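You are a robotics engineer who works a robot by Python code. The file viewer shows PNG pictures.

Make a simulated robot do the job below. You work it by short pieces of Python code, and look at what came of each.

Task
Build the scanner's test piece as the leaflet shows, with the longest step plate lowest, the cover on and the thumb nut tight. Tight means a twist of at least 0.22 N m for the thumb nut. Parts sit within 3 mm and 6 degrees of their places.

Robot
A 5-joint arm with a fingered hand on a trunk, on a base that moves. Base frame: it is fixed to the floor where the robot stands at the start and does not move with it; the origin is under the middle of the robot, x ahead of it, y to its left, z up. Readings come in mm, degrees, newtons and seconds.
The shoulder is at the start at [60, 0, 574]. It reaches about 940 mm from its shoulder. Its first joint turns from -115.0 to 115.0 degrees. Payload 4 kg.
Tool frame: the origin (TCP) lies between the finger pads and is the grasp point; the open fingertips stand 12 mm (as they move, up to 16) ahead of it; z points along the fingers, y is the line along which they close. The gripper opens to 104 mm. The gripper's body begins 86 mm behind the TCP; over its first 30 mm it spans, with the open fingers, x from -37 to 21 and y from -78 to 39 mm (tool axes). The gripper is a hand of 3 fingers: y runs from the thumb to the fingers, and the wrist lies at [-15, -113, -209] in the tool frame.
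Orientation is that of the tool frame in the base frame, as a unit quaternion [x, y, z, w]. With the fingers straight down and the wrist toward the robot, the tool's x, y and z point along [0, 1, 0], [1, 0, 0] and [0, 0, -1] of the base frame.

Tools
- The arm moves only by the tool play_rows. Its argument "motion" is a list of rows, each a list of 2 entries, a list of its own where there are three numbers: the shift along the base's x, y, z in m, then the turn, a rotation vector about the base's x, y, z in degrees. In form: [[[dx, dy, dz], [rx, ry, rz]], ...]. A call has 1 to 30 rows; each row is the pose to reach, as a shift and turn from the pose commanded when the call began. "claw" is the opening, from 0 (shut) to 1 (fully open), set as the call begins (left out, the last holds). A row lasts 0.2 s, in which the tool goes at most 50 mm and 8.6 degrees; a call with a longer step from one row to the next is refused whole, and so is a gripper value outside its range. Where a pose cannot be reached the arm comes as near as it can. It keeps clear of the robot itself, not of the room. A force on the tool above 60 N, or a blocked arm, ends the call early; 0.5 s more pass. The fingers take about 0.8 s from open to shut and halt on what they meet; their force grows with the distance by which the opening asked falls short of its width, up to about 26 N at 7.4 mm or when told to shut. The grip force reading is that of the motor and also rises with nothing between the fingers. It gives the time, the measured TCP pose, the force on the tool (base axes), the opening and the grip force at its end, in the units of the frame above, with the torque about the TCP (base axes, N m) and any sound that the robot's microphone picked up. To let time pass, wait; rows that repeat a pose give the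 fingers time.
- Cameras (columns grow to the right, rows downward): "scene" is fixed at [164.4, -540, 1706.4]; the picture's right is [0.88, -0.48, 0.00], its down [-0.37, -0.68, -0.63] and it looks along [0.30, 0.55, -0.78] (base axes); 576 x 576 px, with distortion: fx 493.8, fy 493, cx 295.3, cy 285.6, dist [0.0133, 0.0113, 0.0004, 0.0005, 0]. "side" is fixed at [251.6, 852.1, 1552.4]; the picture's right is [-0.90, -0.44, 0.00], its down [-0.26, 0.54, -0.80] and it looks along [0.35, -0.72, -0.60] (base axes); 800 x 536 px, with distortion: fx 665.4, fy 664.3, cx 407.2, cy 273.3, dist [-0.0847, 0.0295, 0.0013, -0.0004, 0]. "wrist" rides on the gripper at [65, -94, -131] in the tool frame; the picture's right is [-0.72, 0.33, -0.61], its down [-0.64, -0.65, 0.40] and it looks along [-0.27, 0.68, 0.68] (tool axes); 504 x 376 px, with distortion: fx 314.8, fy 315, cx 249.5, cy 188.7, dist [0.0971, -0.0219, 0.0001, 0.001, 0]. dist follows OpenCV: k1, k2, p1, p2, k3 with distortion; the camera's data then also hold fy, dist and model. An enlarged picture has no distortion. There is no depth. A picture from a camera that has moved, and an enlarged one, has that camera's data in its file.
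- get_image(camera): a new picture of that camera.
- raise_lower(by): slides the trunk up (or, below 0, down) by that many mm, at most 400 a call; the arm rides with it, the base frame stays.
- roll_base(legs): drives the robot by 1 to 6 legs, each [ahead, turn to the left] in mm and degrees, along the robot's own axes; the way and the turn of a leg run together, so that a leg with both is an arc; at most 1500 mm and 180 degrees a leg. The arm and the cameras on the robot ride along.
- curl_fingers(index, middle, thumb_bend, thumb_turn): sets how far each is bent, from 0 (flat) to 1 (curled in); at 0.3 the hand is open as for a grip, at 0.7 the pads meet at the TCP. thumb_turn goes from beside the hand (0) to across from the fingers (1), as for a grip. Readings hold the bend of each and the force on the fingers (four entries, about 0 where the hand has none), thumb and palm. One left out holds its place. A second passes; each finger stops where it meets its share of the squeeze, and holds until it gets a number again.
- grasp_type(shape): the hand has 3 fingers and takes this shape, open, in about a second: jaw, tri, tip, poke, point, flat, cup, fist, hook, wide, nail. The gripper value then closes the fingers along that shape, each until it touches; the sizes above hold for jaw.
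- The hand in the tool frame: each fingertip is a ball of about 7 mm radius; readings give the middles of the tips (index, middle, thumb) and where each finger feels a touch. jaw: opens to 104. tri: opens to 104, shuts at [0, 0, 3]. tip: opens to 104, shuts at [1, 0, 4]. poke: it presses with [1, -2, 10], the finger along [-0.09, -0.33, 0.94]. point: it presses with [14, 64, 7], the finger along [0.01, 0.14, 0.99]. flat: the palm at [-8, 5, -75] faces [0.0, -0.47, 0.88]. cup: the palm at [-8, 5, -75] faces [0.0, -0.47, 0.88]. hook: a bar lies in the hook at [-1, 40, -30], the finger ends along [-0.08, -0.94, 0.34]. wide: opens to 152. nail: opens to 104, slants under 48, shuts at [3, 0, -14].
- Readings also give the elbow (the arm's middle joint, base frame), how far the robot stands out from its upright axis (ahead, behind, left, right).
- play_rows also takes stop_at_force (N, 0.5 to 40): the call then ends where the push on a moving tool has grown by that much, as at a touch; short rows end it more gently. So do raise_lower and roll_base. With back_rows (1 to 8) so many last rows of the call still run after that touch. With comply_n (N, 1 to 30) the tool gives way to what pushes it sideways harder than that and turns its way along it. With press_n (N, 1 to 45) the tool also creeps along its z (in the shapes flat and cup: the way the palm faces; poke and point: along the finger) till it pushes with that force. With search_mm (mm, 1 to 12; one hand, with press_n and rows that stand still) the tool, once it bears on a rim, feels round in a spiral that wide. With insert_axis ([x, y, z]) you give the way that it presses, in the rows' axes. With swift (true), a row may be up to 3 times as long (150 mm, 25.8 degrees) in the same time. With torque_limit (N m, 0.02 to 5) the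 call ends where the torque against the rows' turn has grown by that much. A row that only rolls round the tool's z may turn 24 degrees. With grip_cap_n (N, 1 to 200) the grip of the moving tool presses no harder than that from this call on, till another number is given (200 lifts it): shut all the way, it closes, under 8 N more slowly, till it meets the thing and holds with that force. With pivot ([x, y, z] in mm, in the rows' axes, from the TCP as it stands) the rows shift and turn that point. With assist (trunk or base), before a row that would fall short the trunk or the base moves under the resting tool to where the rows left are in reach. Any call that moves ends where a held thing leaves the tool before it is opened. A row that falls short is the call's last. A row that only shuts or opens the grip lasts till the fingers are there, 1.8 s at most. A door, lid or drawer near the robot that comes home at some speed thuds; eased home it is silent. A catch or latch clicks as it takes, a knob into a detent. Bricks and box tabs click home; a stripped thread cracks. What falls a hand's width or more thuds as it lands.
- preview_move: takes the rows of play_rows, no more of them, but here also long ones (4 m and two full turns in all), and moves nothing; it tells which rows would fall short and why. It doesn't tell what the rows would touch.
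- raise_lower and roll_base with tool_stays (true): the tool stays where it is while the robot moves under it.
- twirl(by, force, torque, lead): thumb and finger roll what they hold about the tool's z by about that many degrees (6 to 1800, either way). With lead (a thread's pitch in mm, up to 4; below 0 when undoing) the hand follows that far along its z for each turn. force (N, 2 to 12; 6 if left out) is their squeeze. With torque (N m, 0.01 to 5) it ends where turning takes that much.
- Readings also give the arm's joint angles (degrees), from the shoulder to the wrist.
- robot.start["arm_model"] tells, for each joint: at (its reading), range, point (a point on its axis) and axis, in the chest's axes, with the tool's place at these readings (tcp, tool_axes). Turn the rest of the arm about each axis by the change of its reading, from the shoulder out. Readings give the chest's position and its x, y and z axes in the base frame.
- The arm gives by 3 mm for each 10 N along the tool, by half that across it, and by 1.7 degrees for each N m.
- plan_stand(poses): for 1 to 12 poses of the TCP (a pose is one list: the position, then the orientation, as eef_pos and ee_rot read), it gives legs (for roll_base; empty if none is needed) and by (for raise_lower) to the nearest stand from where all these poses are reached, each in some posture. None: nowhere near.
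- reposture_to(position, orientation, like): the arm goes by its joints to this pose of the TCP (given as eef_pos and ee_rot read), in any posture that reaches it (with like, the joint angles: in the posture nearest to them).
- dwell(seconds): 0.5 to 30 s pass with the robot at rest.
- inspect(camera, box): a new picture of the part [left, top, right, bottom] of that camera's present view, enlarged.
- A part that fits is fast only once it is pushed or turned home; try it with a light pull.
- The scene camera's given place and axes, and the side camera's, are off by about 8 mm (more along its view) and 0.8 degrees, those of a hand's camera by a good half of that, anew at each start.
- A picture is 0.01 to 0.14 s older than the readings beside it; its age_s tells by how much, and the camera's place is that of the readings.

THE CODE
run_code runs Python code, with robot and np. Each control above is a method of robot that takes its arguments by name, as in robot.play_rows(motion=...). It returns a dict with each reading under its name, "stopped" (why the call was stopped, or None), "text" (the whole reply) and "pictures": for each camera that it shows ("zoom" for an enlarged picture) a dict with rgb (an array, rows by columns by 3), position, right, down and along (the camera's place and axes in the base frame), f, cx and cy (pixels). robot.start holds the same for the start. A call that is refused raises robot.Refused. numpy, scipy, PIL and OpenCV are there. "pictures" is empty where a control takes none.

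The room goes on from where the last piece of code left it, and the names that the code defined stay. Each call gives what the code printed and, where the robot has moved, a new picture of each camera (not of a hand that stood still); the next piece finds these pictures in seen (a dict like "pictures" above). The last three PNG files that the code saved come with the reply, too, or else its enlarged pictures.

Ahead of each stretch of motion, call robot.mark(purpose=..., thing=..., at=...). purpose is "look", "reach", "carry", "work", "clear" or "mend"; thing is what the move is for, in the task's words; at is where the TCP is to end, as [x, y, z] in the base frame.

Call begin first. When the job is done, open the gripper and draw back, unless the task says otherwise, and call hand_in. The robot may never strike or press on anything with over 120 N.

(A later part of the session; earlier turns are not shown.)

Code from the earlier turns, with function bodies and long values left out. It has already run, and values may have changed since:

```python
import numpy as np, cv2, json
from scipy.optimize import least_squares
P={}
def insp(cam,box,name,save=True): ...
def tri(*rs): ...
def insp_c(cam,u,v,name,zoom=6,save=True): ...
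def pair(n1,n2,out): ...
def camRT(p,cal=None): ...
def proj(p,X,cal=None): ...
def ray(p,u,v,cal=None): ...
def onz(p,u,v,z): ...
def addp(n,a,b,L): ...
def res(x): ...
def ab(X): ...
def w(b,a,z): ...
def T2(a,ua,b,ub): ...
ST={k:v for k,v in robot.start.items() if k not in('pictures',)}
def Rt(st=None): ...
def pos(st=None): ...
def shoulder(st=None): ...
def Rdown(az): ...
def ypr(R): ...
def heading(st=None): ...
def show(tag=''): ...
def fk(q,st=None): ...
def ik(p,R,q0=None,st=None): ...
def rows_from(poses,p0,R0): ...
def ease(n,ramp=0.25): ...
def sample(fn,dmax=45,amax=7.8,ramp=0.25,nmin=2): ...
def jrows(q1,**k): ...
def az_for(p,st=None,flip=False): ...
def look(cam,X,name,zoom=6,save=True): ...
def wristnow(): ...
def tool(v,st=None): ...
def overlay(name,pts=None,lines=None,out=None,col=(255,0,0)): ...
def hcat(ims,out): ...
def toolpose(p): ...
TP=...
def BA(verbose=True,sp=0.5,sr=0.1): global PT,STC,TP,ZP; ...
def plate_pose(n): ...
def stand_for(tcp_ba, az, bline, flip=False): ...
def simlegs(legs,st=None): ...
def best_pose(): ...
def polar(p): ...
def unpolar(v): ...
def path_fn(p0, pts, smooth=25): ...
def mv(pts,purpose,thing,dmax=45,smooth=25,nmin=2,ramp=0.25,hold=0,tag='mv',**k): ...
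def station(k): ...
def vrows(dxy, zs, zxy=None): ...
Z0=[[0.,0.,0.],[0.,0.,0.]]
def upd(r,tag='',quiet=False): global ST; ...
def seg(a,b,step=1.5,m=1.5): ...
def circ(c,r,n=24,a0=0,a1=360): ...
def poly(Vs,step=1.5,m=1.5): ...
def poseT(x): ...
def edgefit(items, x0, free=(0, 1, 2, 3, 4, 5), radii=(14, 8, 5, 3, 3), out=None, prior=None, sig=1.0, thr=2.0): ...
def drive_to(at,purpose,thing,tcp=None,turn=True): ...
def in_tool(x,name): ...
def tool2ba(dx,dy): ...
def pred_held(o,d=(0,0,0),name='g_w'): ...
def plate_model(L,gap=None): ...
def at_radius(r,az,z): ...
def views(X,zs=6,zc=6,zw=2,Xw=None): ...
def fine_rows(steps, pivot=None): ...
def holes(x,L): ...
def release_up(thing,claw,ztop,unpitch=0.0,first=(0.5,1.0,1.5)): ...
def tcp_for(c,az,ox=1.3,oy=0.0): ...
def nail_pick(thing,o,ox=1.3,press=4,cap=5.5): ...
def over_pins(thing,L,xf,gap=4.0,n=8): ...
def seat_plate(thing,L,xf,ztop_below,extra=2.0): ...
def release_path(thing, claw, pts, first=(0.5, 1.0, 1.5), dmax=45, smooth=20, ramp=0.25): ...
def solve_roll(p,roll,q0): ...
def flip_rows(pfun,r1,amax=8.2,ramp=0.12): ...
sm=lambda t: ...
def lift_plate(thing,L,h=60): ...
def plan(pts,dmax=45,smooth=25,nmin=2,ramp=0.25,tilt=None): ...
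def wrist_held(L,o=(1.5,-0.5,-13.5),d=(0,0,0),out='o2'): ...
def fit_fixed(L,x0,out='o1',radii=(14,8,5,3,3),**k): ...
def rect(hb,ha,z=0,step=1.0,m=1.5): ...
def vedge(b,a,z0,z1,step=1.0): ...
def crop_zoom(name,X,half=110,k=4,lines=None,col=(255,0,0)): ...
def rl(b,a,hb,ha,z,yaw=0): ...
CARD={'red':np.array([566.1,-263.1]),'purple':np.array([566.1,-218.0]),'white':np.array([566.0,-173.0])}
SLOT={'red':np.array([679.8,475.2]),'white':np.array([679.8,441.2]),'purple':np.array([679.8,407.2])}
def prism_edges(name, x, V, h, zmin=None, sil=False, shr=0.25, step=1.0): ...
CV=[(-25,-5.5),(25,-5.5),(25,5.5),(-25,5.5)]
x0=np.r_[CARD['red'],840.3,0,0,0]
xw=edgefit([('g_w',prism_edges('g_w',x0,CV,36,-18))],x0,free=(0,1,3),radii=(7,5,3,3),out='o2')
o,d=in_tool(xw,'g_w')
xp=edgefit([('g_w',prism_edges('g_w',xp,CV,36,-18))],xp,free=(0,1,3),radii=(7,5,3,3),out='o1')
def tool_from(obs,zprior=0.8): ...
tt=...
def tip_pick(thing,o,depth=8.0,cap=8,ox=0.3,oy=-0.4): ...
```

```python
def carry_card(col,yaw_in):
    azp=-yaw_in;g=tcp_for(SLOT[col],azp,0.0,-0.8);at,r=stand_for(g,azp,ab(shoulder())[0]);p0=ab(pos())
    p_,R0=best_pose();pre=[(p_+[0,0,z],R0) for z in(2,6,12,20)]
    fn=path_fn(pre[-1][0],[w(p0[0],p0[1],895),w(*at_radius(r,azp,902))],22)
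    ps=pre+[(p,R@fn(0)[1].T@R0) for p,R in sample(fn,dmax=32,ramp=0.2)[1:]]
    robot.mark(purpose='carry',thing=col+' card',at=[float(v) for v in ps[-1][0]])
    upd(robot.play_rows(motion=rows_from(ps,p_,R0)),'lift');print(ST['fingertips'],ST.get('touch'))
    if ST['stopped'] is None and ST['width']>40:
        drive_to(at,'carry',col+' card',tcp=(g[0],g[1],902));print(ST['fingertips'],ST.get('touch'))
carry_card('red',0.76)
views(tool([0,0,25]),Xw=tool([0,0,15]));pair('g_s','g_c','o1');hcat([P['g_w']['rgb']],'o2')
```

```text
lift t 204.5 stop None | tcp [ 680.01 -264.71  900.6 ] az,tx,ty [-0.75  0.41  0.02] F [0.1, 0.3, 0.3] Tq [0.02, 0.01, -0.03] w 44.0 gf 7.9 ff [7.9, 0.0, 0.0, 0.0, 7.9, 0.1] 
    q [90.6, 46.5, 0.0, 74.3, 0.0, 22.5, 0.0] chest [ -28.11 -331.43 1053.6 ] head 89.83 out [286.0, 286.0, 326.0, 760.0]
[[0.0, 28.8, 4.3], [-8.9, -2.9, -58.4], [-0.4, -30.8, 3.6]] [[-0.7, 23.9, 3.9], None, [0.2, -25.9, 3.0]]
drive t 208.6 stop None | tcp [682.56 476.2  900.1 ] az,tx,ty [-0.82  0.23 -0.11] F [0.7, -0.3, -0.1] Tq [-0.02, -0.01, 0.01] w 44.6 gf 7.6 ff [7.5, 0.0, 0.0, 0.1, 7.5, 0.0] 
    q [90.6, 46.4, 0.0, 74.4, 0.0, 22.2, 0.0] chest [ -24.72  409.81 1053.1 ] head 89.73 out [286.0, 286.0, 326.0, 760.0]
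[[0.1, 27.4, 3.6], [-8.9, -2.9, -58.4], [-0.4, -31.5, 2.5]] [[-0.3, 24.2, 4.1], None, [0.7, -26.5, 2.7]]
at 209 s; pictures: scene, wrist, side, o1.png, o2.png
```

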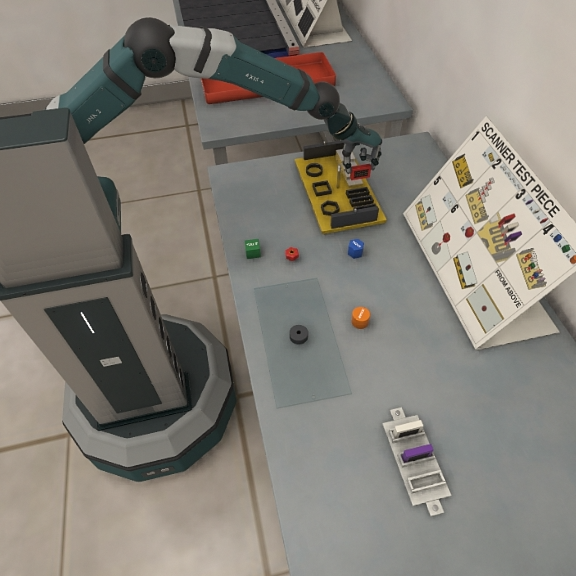

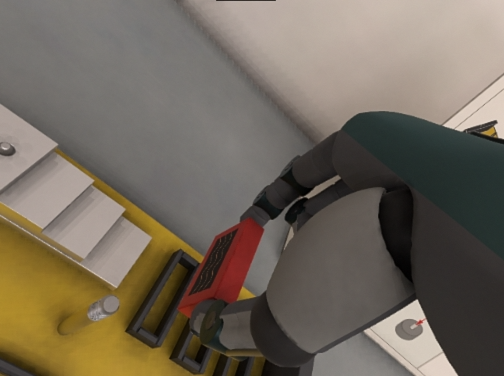

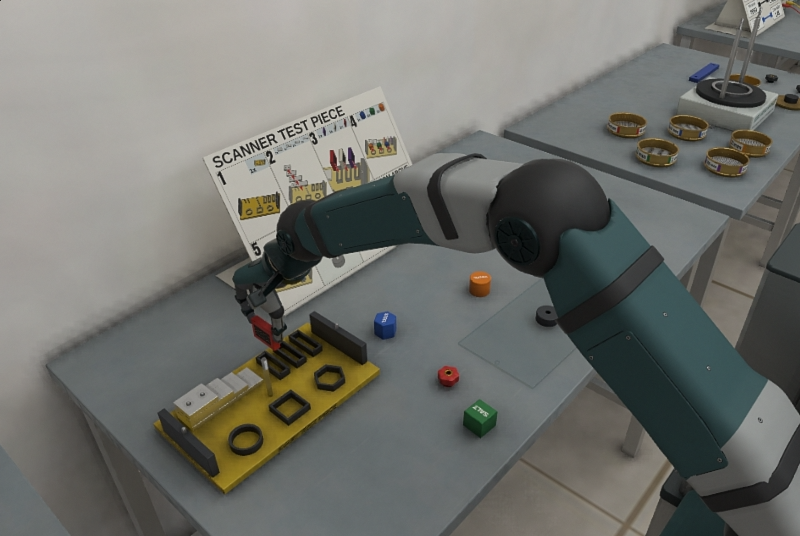

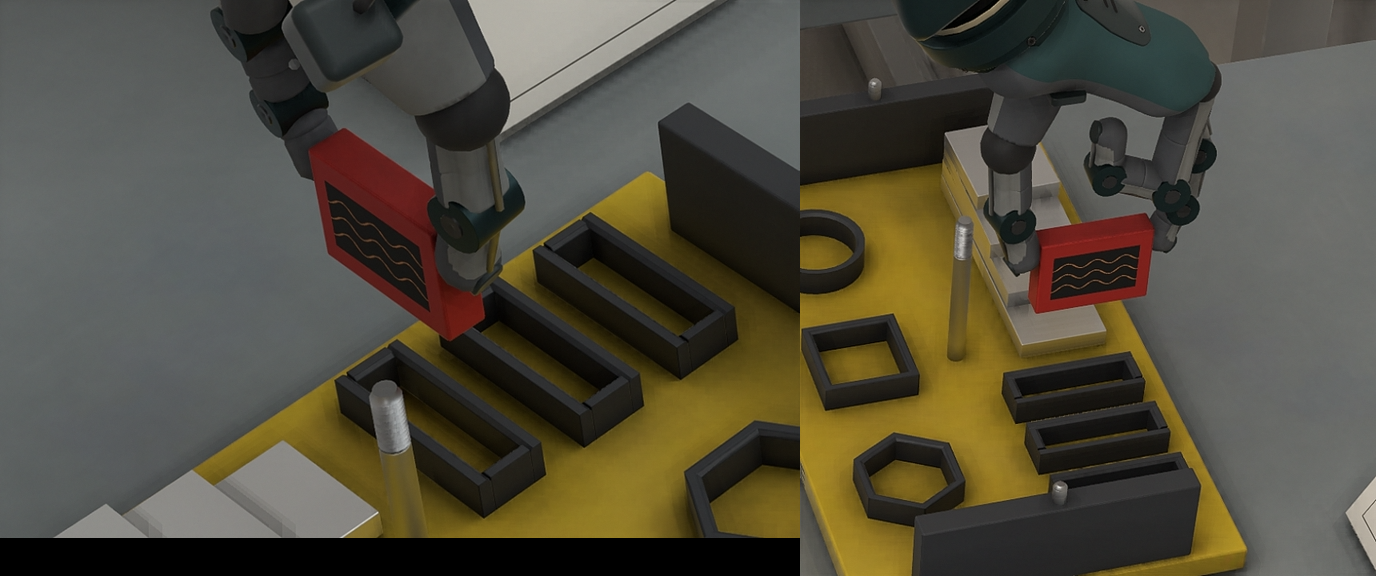

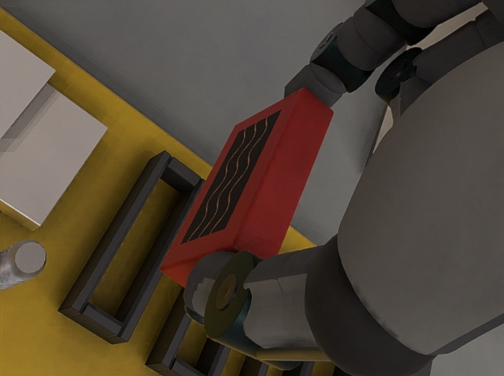

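```python
x0=pred_held([0,-1,-3.5],(0,0,0.7))
def card_items(x,h=36,win=None,zmin=None):
    it=[]
    for n,sg in(('g_s',1),('g_c',-1)):
        E=prism_edges(n,x,CV,h,zmin,sil=True)
        if n=='g_s': E=E[~((E[:,0]<-14)&(E[:,1]<0)&(E[:,2]>-28))]
        if win: 
            Wn=poly([(-win[0],sg*5.5,win[1]),(win[0],sg*5.5,win[1]),(win[0],sg*5.5,win[2]),(-win[0],sg*5.5,win[2])],1.0,1.5)
            E=np.r_[E,Wn if zmin is None else Wn[Wn[:,2]>zmin]]
        it.append((n,E))
    return it
for h in(35,36,37): xf=edgefit(card_items(x0,h),x0,radii=(14,8,5,3,3),out='o1' if h==36 else None)
xf=edgefit(card_items(x0,36),x0,radii=(14,8,5,3,3))
t,R=poseT(xf)
def onface(n,uv,sg):
    o_,d_=ray(P[n],*uv);o_=R.T@(o_-t);d_=R.T@d_;return o_+d_*(sg*5.5-o_[1])/d_[1]
print([onface('g_s',u,1) for u in[(324,179),(417,250),(429,311),(336,242)]],[onface('g_c',u,-1) for u in[(254,258),(340,245),(335,284),(250,298)]])
```

```text
fit [682.29 476.01 905.13  -0.6    2.86  -0.12] n [122, 113] med 0.22 inl 0.78
fit [682.15 475.87 904.7   -0.19   1.47  -0.7 ] n [128, 164] med 0.38 inl 0.8
fit [682.44 476.27 905.38  -0.29   0.5   -0.25] n [134, 168] med 0.25 inl 0.85
fit [682.15 475.87 904.7   -0.19   1.47  -0.7 ] n [128, 164] med 0.38 inl 0.8
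[array([20.36,  5.5 , -8.33]), array([-16.37,   5.5 , -10.25]), array([-18.02,   5.5 , -29.59]), array([ 19.21,   5.5 , -28.76])] [array([-18.81,  -5.5 ,  -6.56]), array([19.27, -5.5 , -7.65]), array([ 19.19,  -5.5 , -28.82]), array([-18.91,  -5.5 , -28.29])]
at 209 s; pictures: o1.png
```

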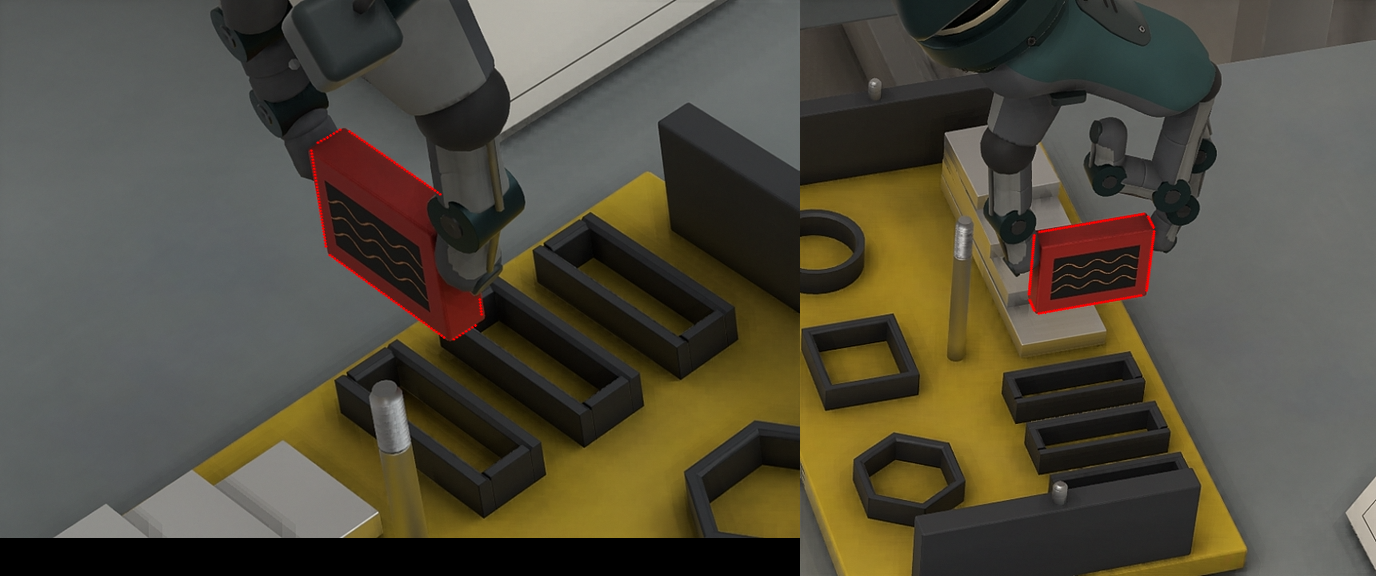

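```python
WIN=(19,-7.5,-29.5);CH=37
def fit_card(x0,zmin=None,out='o1',radii=(12,8,5,3,3)):
    x=edgefit(card_items(x0,CH,WIN,zmin),x0,radii=radii,out=out);return x
def bottom(x,h):
    t,R=poseT(x);return ab(t+R@np.array([0,0,-h]))
def over_target(thing,x,h,target,zb,n=6,level=True):
    B=bottom(x,h);d=np.r_[target,zb]-B;pt=-x[5] if level else 0
    fs=ease(n,0.4);rows=fine_rows([(d[0]*min(1,f*1.3),d[1]*min(1,f*1.3),d[2]*f,pt*f) for f in fs],w(*B))
    robot.mark(purpose='carry',thing=thing,at=[float(v) for v in pos()+np.array(rows[-1][0])*1000])
    upd(robot.play_rows(motion=rows),'over');print(ST['fingertips'],ST.get('touch'))
    y=x.copy();y[3]+=rows[-1][1][2];y[5]+=pt;y[:3]+=np.r_[target,zb]-bottom(y,h);return y
xf=fit_card(xf,out=None);print(bottom(xf,CH))
x0=over_target('red card',xf,CH,SLOT['red'],829)
views(tool([0,0,20]),Xw=tool([0,0,15]));xf=fit_card(x0);print(bottom(xf,CH)-np.r_[SLOT['red'],825.7]);hcat([P['g_w']['rgb']],'o2')
```

```text
fit [682.63 476.7  904.83  -0.73   0.02  -0.04] n [233, 276] med 0.42 inl 0.76
[682.66 476.71 867.83]
over t 210.4 stop None | tcp [678.74 475.79 861.7 ] az,tx,ty [-0.82  0.23 -0.11] F [-0.4, -0.8, -0.5] Tq [0.0, 0.03, -0.02] w 44.6 gf 8.9 ff [7.6, 0.0, 0.0, 0.1, 7.6, 0.0] 
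    q [90.6, 49.2, 0.0, 76.3, 0.0, 17.6, -0.1] chest [ -24.67  410.03 1053.1 ] head 89.74 out [286.0, 286.0, 326.0, 757.0]
[[0.2, 29.4, 3.7], [-8.9, -2.9, -58.4], [-0.2, -31.1, 2.2]] [[0.4, 24.0, 4.3], None, [-0.3, -25.3, 2.8]]
fit [679.46 475.77 866.13  -0.28  -0.32   0.22] n [223, 270] med 0.49 inl 0.81
[-0.48  0.36  3.43]
at 210 s; pictures: scene, wrist, side, o1.png, o2.png
```

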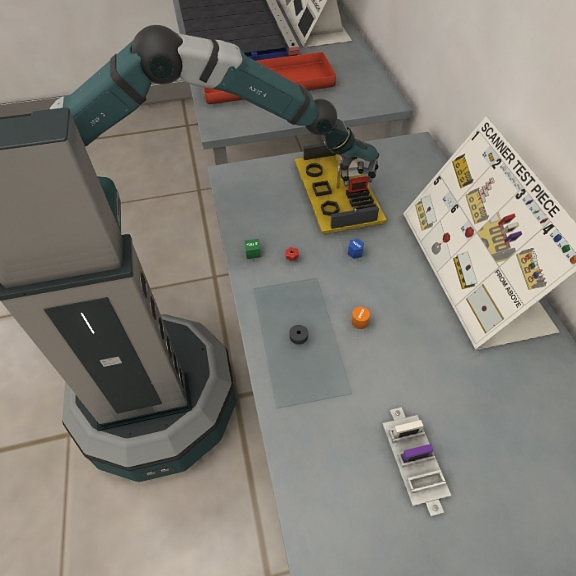

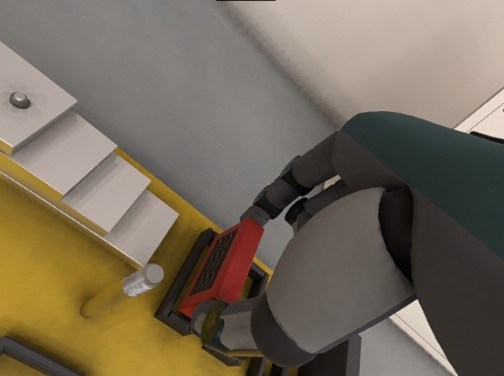

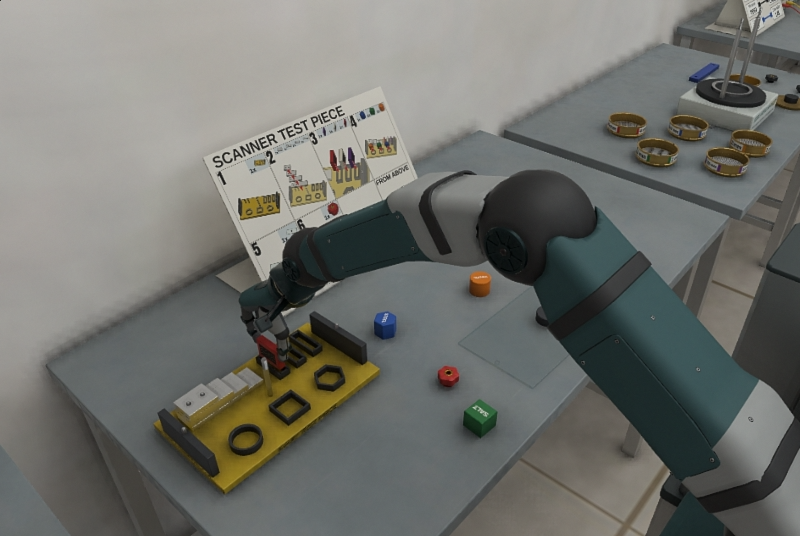

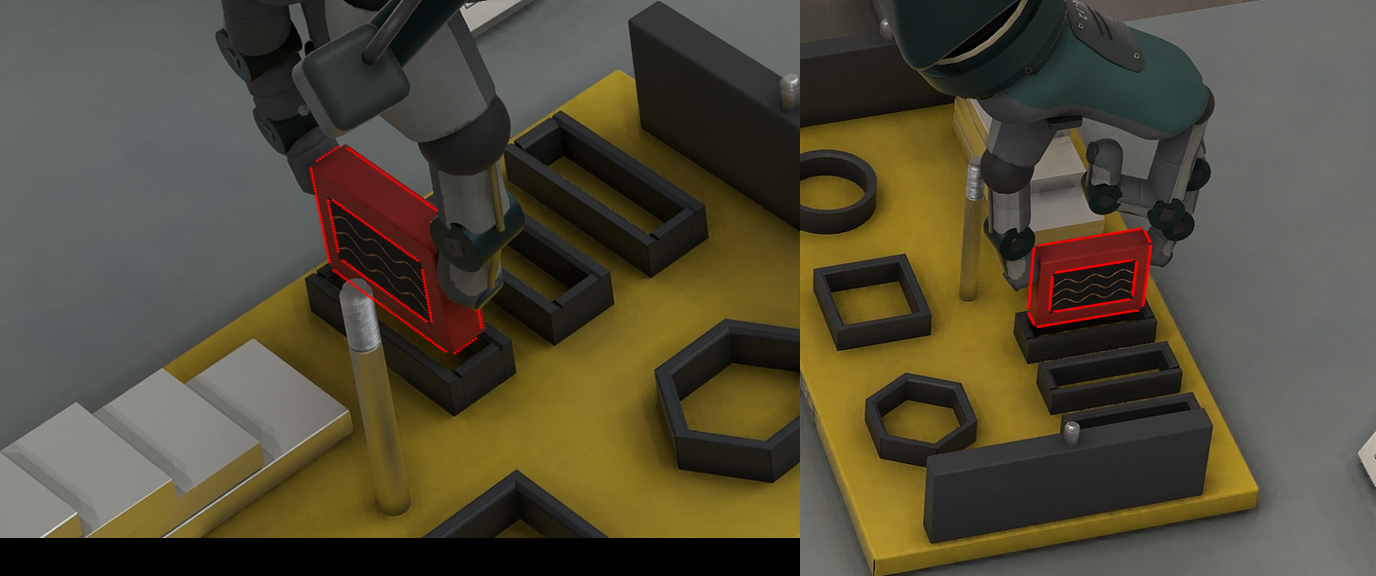

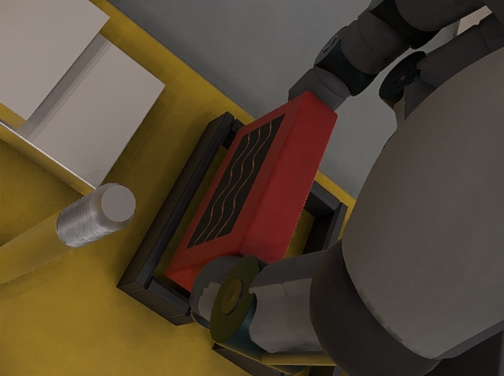

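```python
def insert(thing,x,h,target,zrim=825.7,zfloor=813.7,gain=0.8,force=3.5,extra=1.8):
    B=bottom(x,h);d=(np.array(target)-B[:2])*gain;g=B[2]-zrim;tot=B[2]-zfloor
    zs=[0.5,max(0.8,g-1),g+0.7,g+2.5,g+5];z=zs[-1]
    while z<tot-5.5: z+=min(3.5,tot-2.7-z);zs.append(z)
    zs+=[z for z in(tot-2.7,tot-1.3,tot-0.2,tot+0.8,tot+extra) if z>zs[-1]+0.3]
    z0=best_pose()[0][2]
    robot.mark(purpose='carry',thing=thing,at=[float(v) for v in pos()+[0,0,-tot]])
    upd(robot.play_rows(motion=fine_rows([(d[0],d[1],-z,0) for z in zs]),stop_at_force=force),'insert');dz=best_pose()[0][2]-z0;print('wanted',tot,'went',-dz,ST['fingertips'],ST.get('touch'))
    return x+np.r_[d,dz,0,0,0]
x0=insert('red card',xf,CH,SLOT['red'])
views(tool([0,0,15]),Xw=tool([0,0,15]));xf=fit_card(x0,zmin=-20);print(bottom(xf,CH)-np.r_[SLOT['red'],813.7])
```

```text
insert t 213.0 stop None | tcp [679.52 475.58 845.4 ] az,tx,ty [-0.82  0.23 -0.11] F [0.1, -0.6, 1.8] Tq [-0.01, 0.03, -0.01] w 44.6 gf 8.6 ff [7.8, 0.0, 0.0, 0.0, 7.9, 0.1] 
    q [90.6, 50.9, 0.0, 76.1, 0.0, 16.1, 0.0] chest [ -24.89  410.07 1053.1 ] head 89.74 out [286.0, 286.0, 326.0, 757.0]
wanted 15.432784313732213 went 16.406305323191646 [[0.2, 29.4, 3.7], [-8.9, -2.9, -58.4], [-0.2, -31.1, 2.2]] [[-0.2, 24.1, 4.6], None, [0.9, -25.5, 3.0]]
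fit [679.88 475.74 849.58  -0.12   0.63  -0.06] n [105, 137] med 0.34 inl 0.84
[ 0.13  0.94 -1.12]
at 213 s; pictures: scene, wrist, side, o1.png
```

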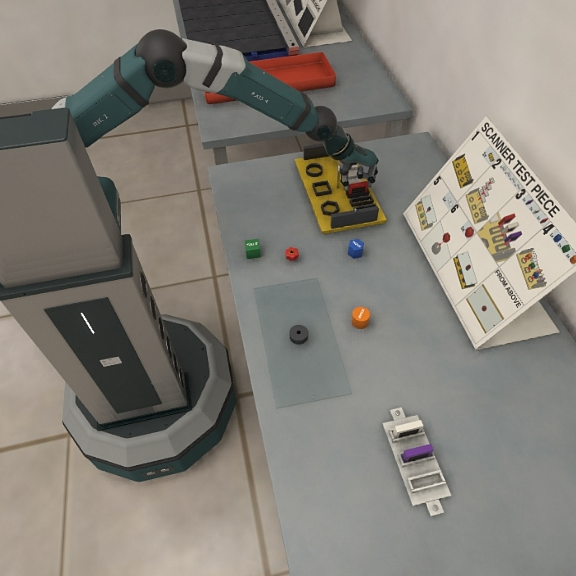

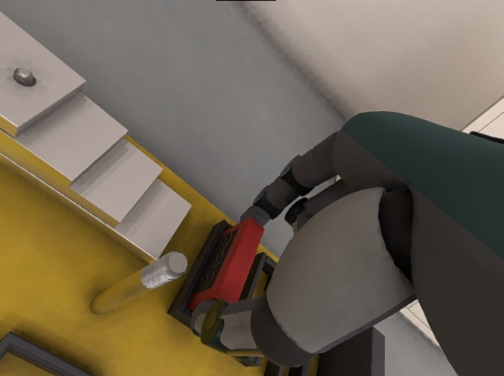

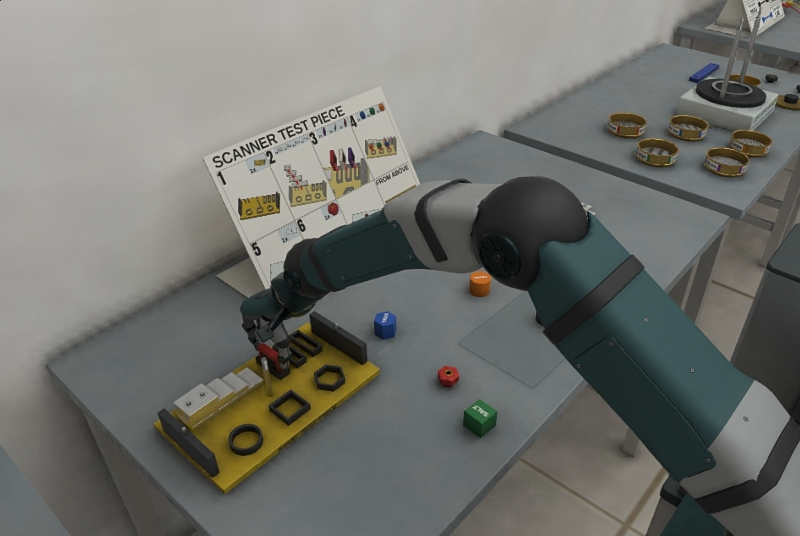

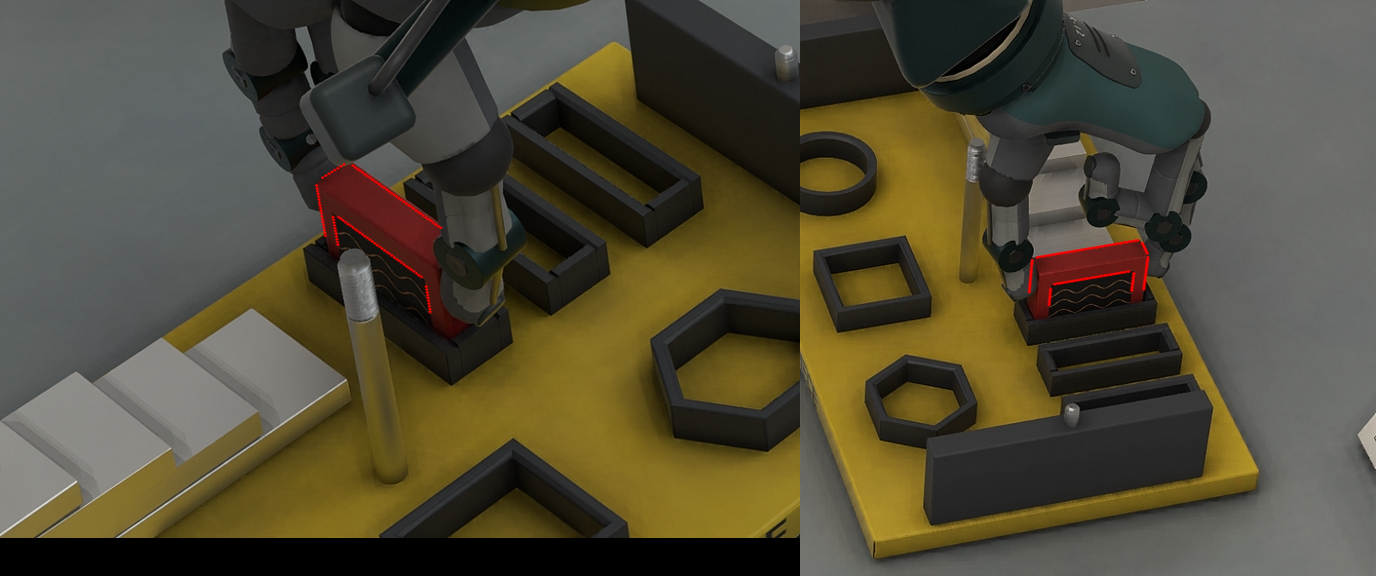

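```python
def goto_card(prev,col):
    g=tcp_for(CARD[col],0.1,0.3,-0.4);at,r=stand_for(g,0.1,ab(shoulder())[0]);p0=ab(pos())
    release_path(prev+' card',0.62,[(p0[0],p0[1],884),at_radius(r,0.1,882)],smooth=10,dmax=35)
    views(w(680,441,840));pair('g_s','g_c','o3')
    drive_to(at,'reach',col+' card',tcp=(g[0],g[1],882))
    mv([(g[0],g[1],859)],'reach',col+' card',dmax=10,ramp=0.35)
    views(w(g[0],g[1],845),Xw=tool([0,0,15]))
    x0=np.r_[CARD[col],840.3,0,0,0]
    xw=edgefit([('g_w',prism_edges('g_w',x0,CV,36,-18))],x0,free=(0,1,3),radii=(7,5,3,3),out='o2');o,d=in_tool(xw,'g_w');print(o,d,'by readings',Rt().T@(w(*x0[:3])-best_pose()[0]));pair('g_s','g_c','o1')
    return o,d
o,d=goto_card('red','white')
```

```text
clear t 216.0 stop None | tcp [567.06 486.81 882.4 ] az,tx,ty [-0.25 -0.21  0.27] F [-0.1, -0.2, 0.2] Tq [-0.01, 0.03, 0.03] w 66.6 gf 0.0 ff [0.0, 0.0, 0.0, 0.0, 0.0, 0.1] 
    q [89.7, 31.3, 0.0, 105.7, 0.0, 5.7, 0.3] chest [ -24.89  410.07 1053.1 ] head 89.73 out [286.0, 286.0, 326.0, 648.0]
drive t 219.7 stop None | tcp [ 564.82 -172.74  881.5 ] az,tx,ty [-0.24 -0.07  0.09] F [0.5, -0.1, 0.6] Tq [0.0, -0.01, -0.03] w 66.6 gf 0.0 ff [0.1, 0.0, 0.1, 0.0, 0.0, 0.0] 
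    q [89.7, 31.4, 0.0, 105.5, 0.0, 6.0, 0.3] chest [ -27.49 -248.53 1053.6 ] head 89.74 out [286.0, 286.0, 326.0, 648.0]
mv t 220.9 stop None | tcp [ 565.43 -173.09  858.7 ] az,tx,ty [-0.25 -0.14  0.18] F [0.3, -0.4, 0.1] Tq [-0.02, 0.02, -0.03] w 66.6 gf 0.1 ff [0.1, 0.0, 0.1, 0.0, 0.0, 0.1] 
    q [89.8, 34.2, 0.0, 105.4, 0.0, 3.3, 0.3] chest [ -27.53 -248.75 1053.6 ] head 89.74 out [286.0, 286.0, 326.0, 650.0]
fit [ 566.91 -172.05  840.3    -0.03    0.      0.  ] n [96] med 0.24 inl 0.89
[ 2.39 -0.04 18.83] [-0.2   0.11  0.11] by readings [ 0.74 -0.22 18.61]
at 221 s; pictures: scene, wrist, side, o3.png, o2.png, o1.png
```

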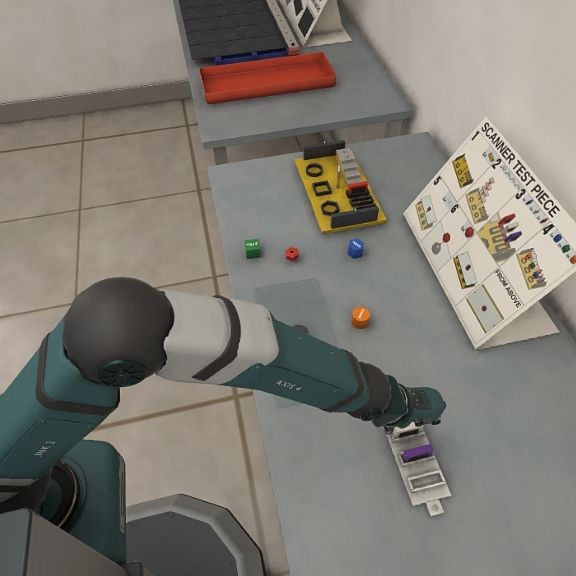

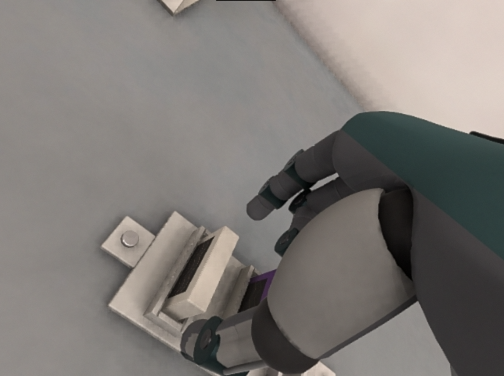

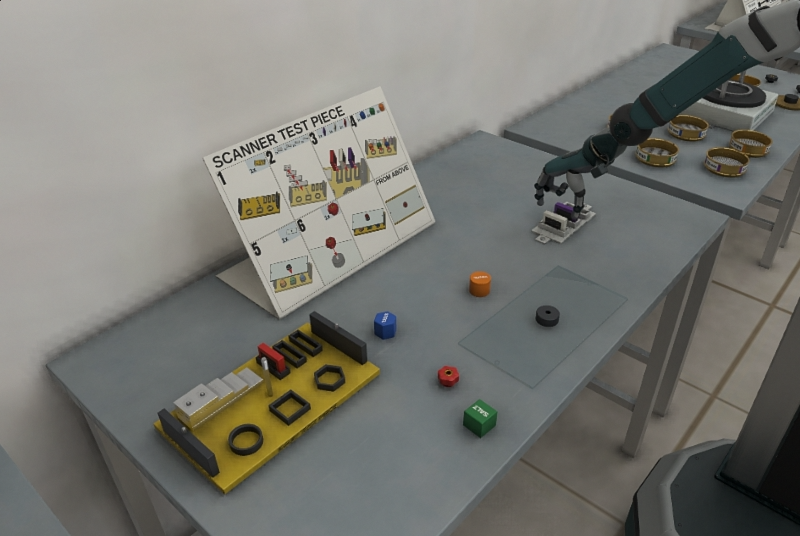

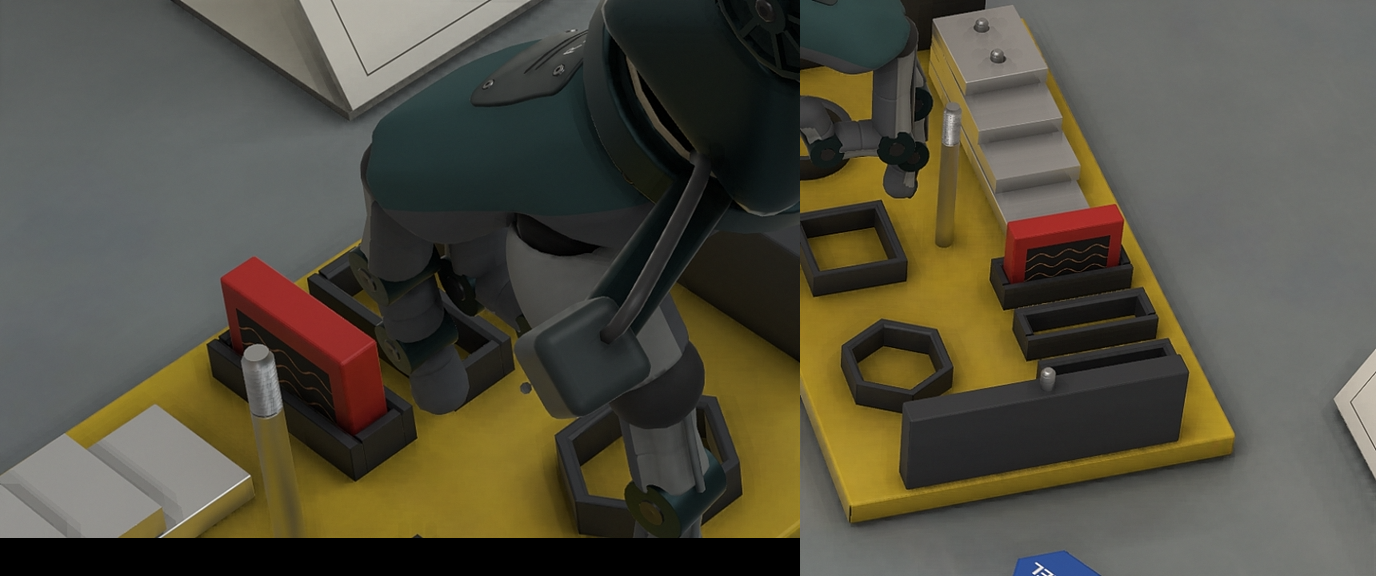

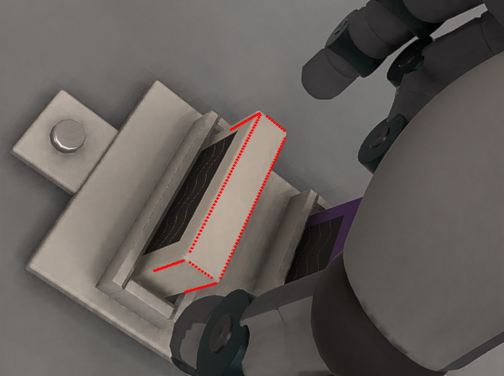

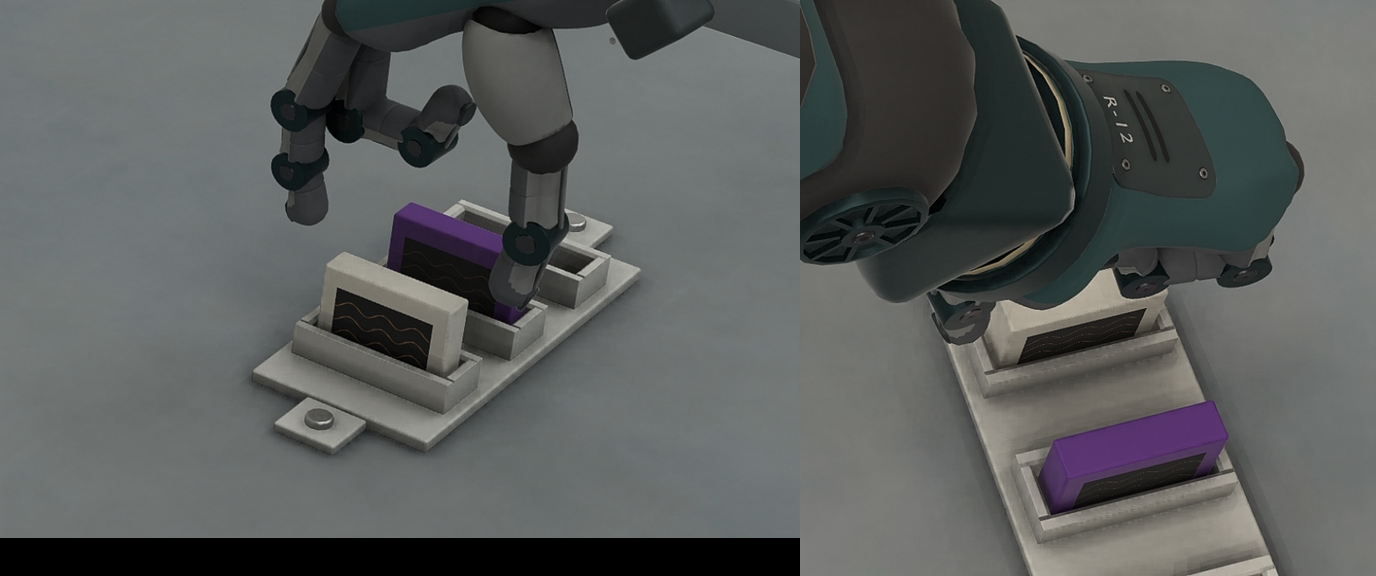

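```python
CH=36.3;WIN=(19,-7.2,-29.2)
tip_pick('white card',np.array([1.7,-0.1,18.7]))
carry_card('white',0.0-ypr(Rt())[0])
views(tool([0,0,25]),Xw=tool([0,0,15]))
xf=fit_card(pred_held([0,-1,-4],(0,0,0.2)),out='o1');print(bottom(xf,CH))
```

```text
down t 222.1 stop None | tcp [ 565.85 -171.94  837.1 ] az,tx,ty [-0.25 -0.21  0.27] F [-0.2, -0.3, -0.1] Tq [-0.02, -0.02, 0.01] w 66.6 gf 0.0 ff [0.0, 0.0, 0.1, 0.0, 0.0, 0.0] 
    q [89.6, 36.8, 0.0, 105.4, 0.0, 0.7, 0.4] chest [ -27.53 -248.75 1053.6 ] head 89.74 out [286.0, 286.0, 326.0, 650.0]
close t 224.0 stop None | tcp [ 566.09 -172.09  837.1 ] az,tx,ty [-0.25 -0.21  0.27] F [0.7, -0.4, -0.3] Tq [0.0, -0.01, 0.03] w 44.6 gf 8.8 ff [8.1, 0.1, 0.1, 0.0, 7.1, 0.0] 
    q [89.6, 36.8, 0.0, 105.4, 0.0, 0.7, 0.4] chest [ -27.51 -248.85 1053.6 ] head 89.73 out [286.0, 286.0, 326.0, 645.0]
[[0.0, 27.6, 3.9], [-9.3, -3.9, -53.6], [0.1, -31.6, 2.8]] [[0.3, 23.9, 3.3], None, [-0.1, -26.2, 2.6]]
lift t 226.5 stop None | tcp [ 678.84 -176.29  898.2 ] az,tx,ty [-0.41  0.25  0.05] F [0.2, 0.4, 0.1] Tq [0.02, -0.03, 0.02] w 44.1 gf 7.8 ff [7.5, 0.1, 0.0, 0.0, 7.4, 0.0] 
    q [90.0, 46.5, 0.0, 74.8, 0.0, 21.7, 0.1] chest [ -27.41 -248.82 1053.6 ] head 89.74 out [286.0, 286.0, 326.0, 759.0]
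[[0.0, 27.6, 3.9], [-9.2, -3.1, -57.9], [0.1, -31.6, 2.8]] [[0.6, 22.1, 3.6], None, [-0.9, -27.3, 3.2]]
drive t 230.0 stop None | tcp [680.3  451.05 898.3 ] az,tx,ty [ 0.08 -0.23  0.11] F [0.5, -0.7, -0.5] Tq [0.04, -0.01, 0.02] w 44.6 gf 7.9 ff [7.6, 0.0, 0.0, 0.0, 7.8, 0.0] 
    q [90.1, 46.5, 0.0, 74.8, 0.0, 21.6, 0.0] chest [ -28.29  373.75 1053.8 ] head 90.19 out [286.0, 286.0, 326.0, 760.0]
[[0.0, 27.6, 3.9], [-9.2, -3.1, -57.9], [0.1, -31.6, 2.8]] [[-0.1, 22.5, 3.9], None, [0.0, -26.8, 3.3]]
fit [679.09 451.61 902.86   0.48  -0.89  -0.12] n [205, 269] med 0.39 inl 0.92
[679.17 451.05 866.56]
at 230 s; pictures: scene, wrist, side, o1.png
```

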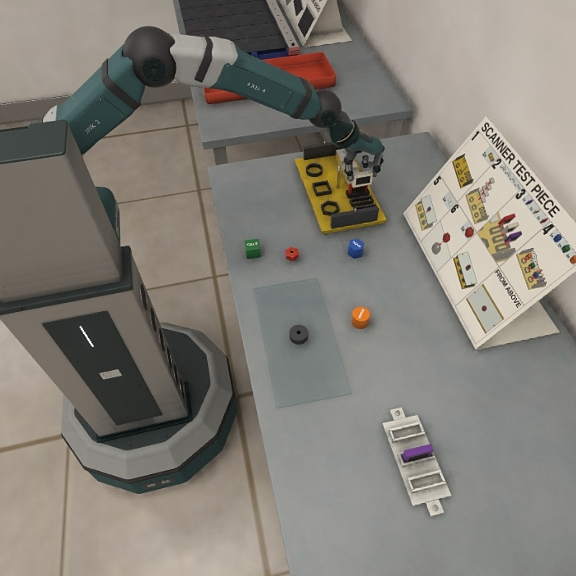

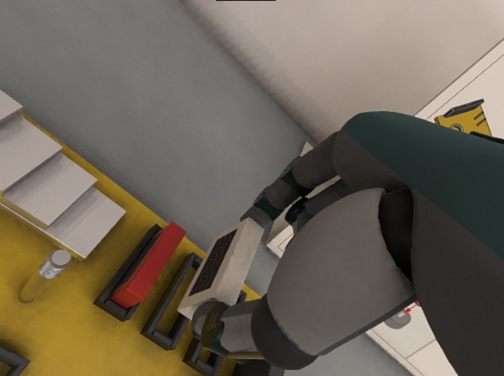

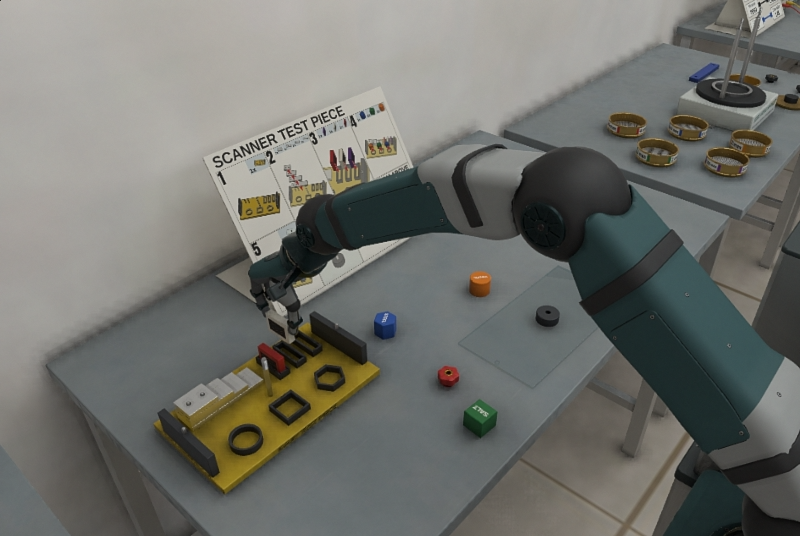

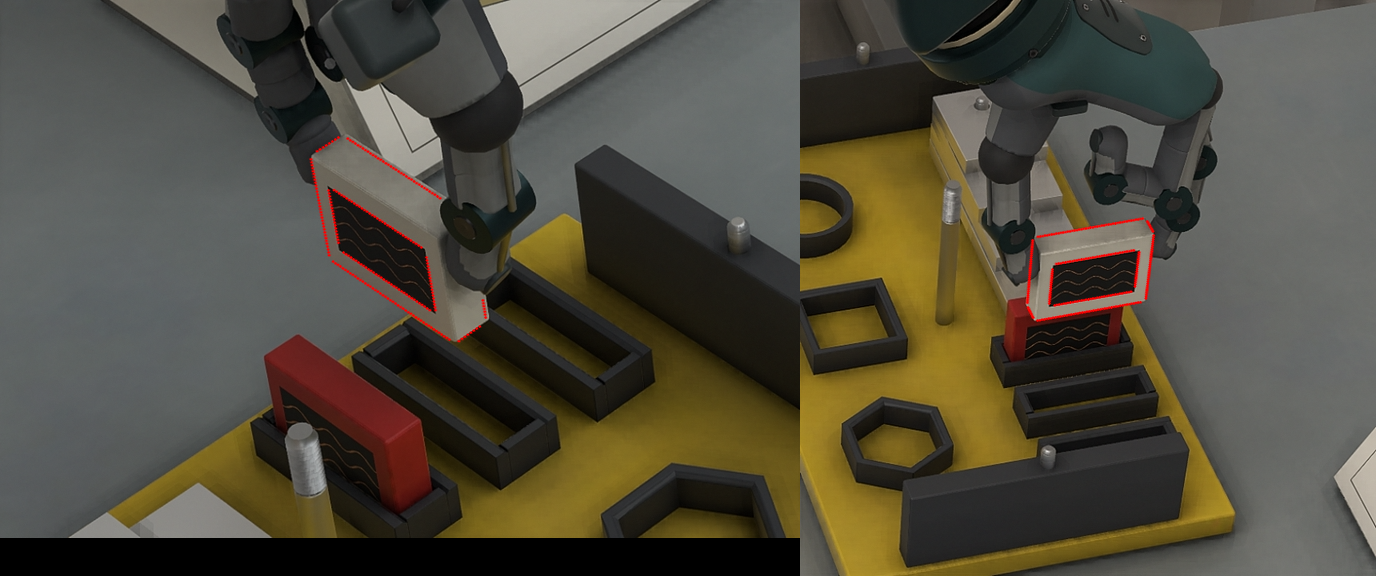

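```python
def place_card(col,xf):
    x0=over_target(col+' card',xf,CH,SLOT[col],829)
    views(tool([0,0,20]),Xw=tool([0,0,15]));xf=fit_card(x0,out='o2');e=bottom(xf,CH)-np.r_[SLOT[col],825.7];print(e)
    if np.abs(e[:2]).max()>2.5 or abs(xf[3])>1.8 or abs(e[2]-3.3)>1.5: print('CHECK');return xf
    x0=insert(col+' card',xf,CH,SLOT[col])
    views(tool([0,0,15]),Xw=tool([0,0,15]));xf=fit_card(x0,zmin=-20);print(bottom(xf,CH)-np.r_[SLOT[col],813.7]);return xf
xf=place_card('white',xf)
```

```text
over t 231.5 stop None | tcp [680.48 441.16 861.  ] az,tx,ty [-0.5  -0.18 -0.14] F [-0.4, -0.3, 0.2] Tq [0.01, 0.02, 0.01] w 44.6 gf 8.5 ff [7.6, 0.0, 0.0, 0.1, 7.6, 0.1] 
    q [90.8, 49.8, 0.0, 75.4, 0.0, 17.7, -0.2] chest [ -28.15  373.99 1053.8 ] head 90.17 out [286.0, 286.0, 326.0, 760.0]
[[0.0, 27.6, 3.9], [-9.2, -3.1, -57.9], [0.1, -31.6, 2.8]] [[0.1, 23.0, 4.7], None, [-0.2, -26.7, 2.5]]
fit [679.64 442.   865.4   -0.21  -1.17   0.18] n [205, 276] med 0.39 inl 0.9
[-0.27  0.05  3.4 ]
insert t 234.1 stop None | tcp [681.52 442.27 844.5 ] az,tx,ty [-0.5  -0.18 -0.14] F [0.0, -0.4, 2.2] Tq [0.02, 0.04, -0.03] w 45.1 gf 7.8 ff [7.6, 0.0, 0.1, 0.0, 8.0, 0.1] 
    q [90.8, 51.5, 0.0, 75.2, 0.0, 16.2, -0.2] chest [ -28.46  374.01 1053.9 ] head 90.17 out [286.0, 286.0, 326.0, 761.0]
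wanted 15.402805170520196 went 16.956721801306344 [[0.0, 27.6, 3.9], [-9.2, -3.1, -57.9], [-1.2, -32.4, 2.7]] [[0.7, 23.0, 4.1], None, [0.4, -27.4, 3.2]]
fit [680.27 441.99 849.56  -0.12   0.13   0.2 ] n [85, 140] med 0.4 inl 0.83
[ 0.34  0.87 -0.44]
at 234 s; pictures: scene, wrist, side, o2.png, o1.png
```

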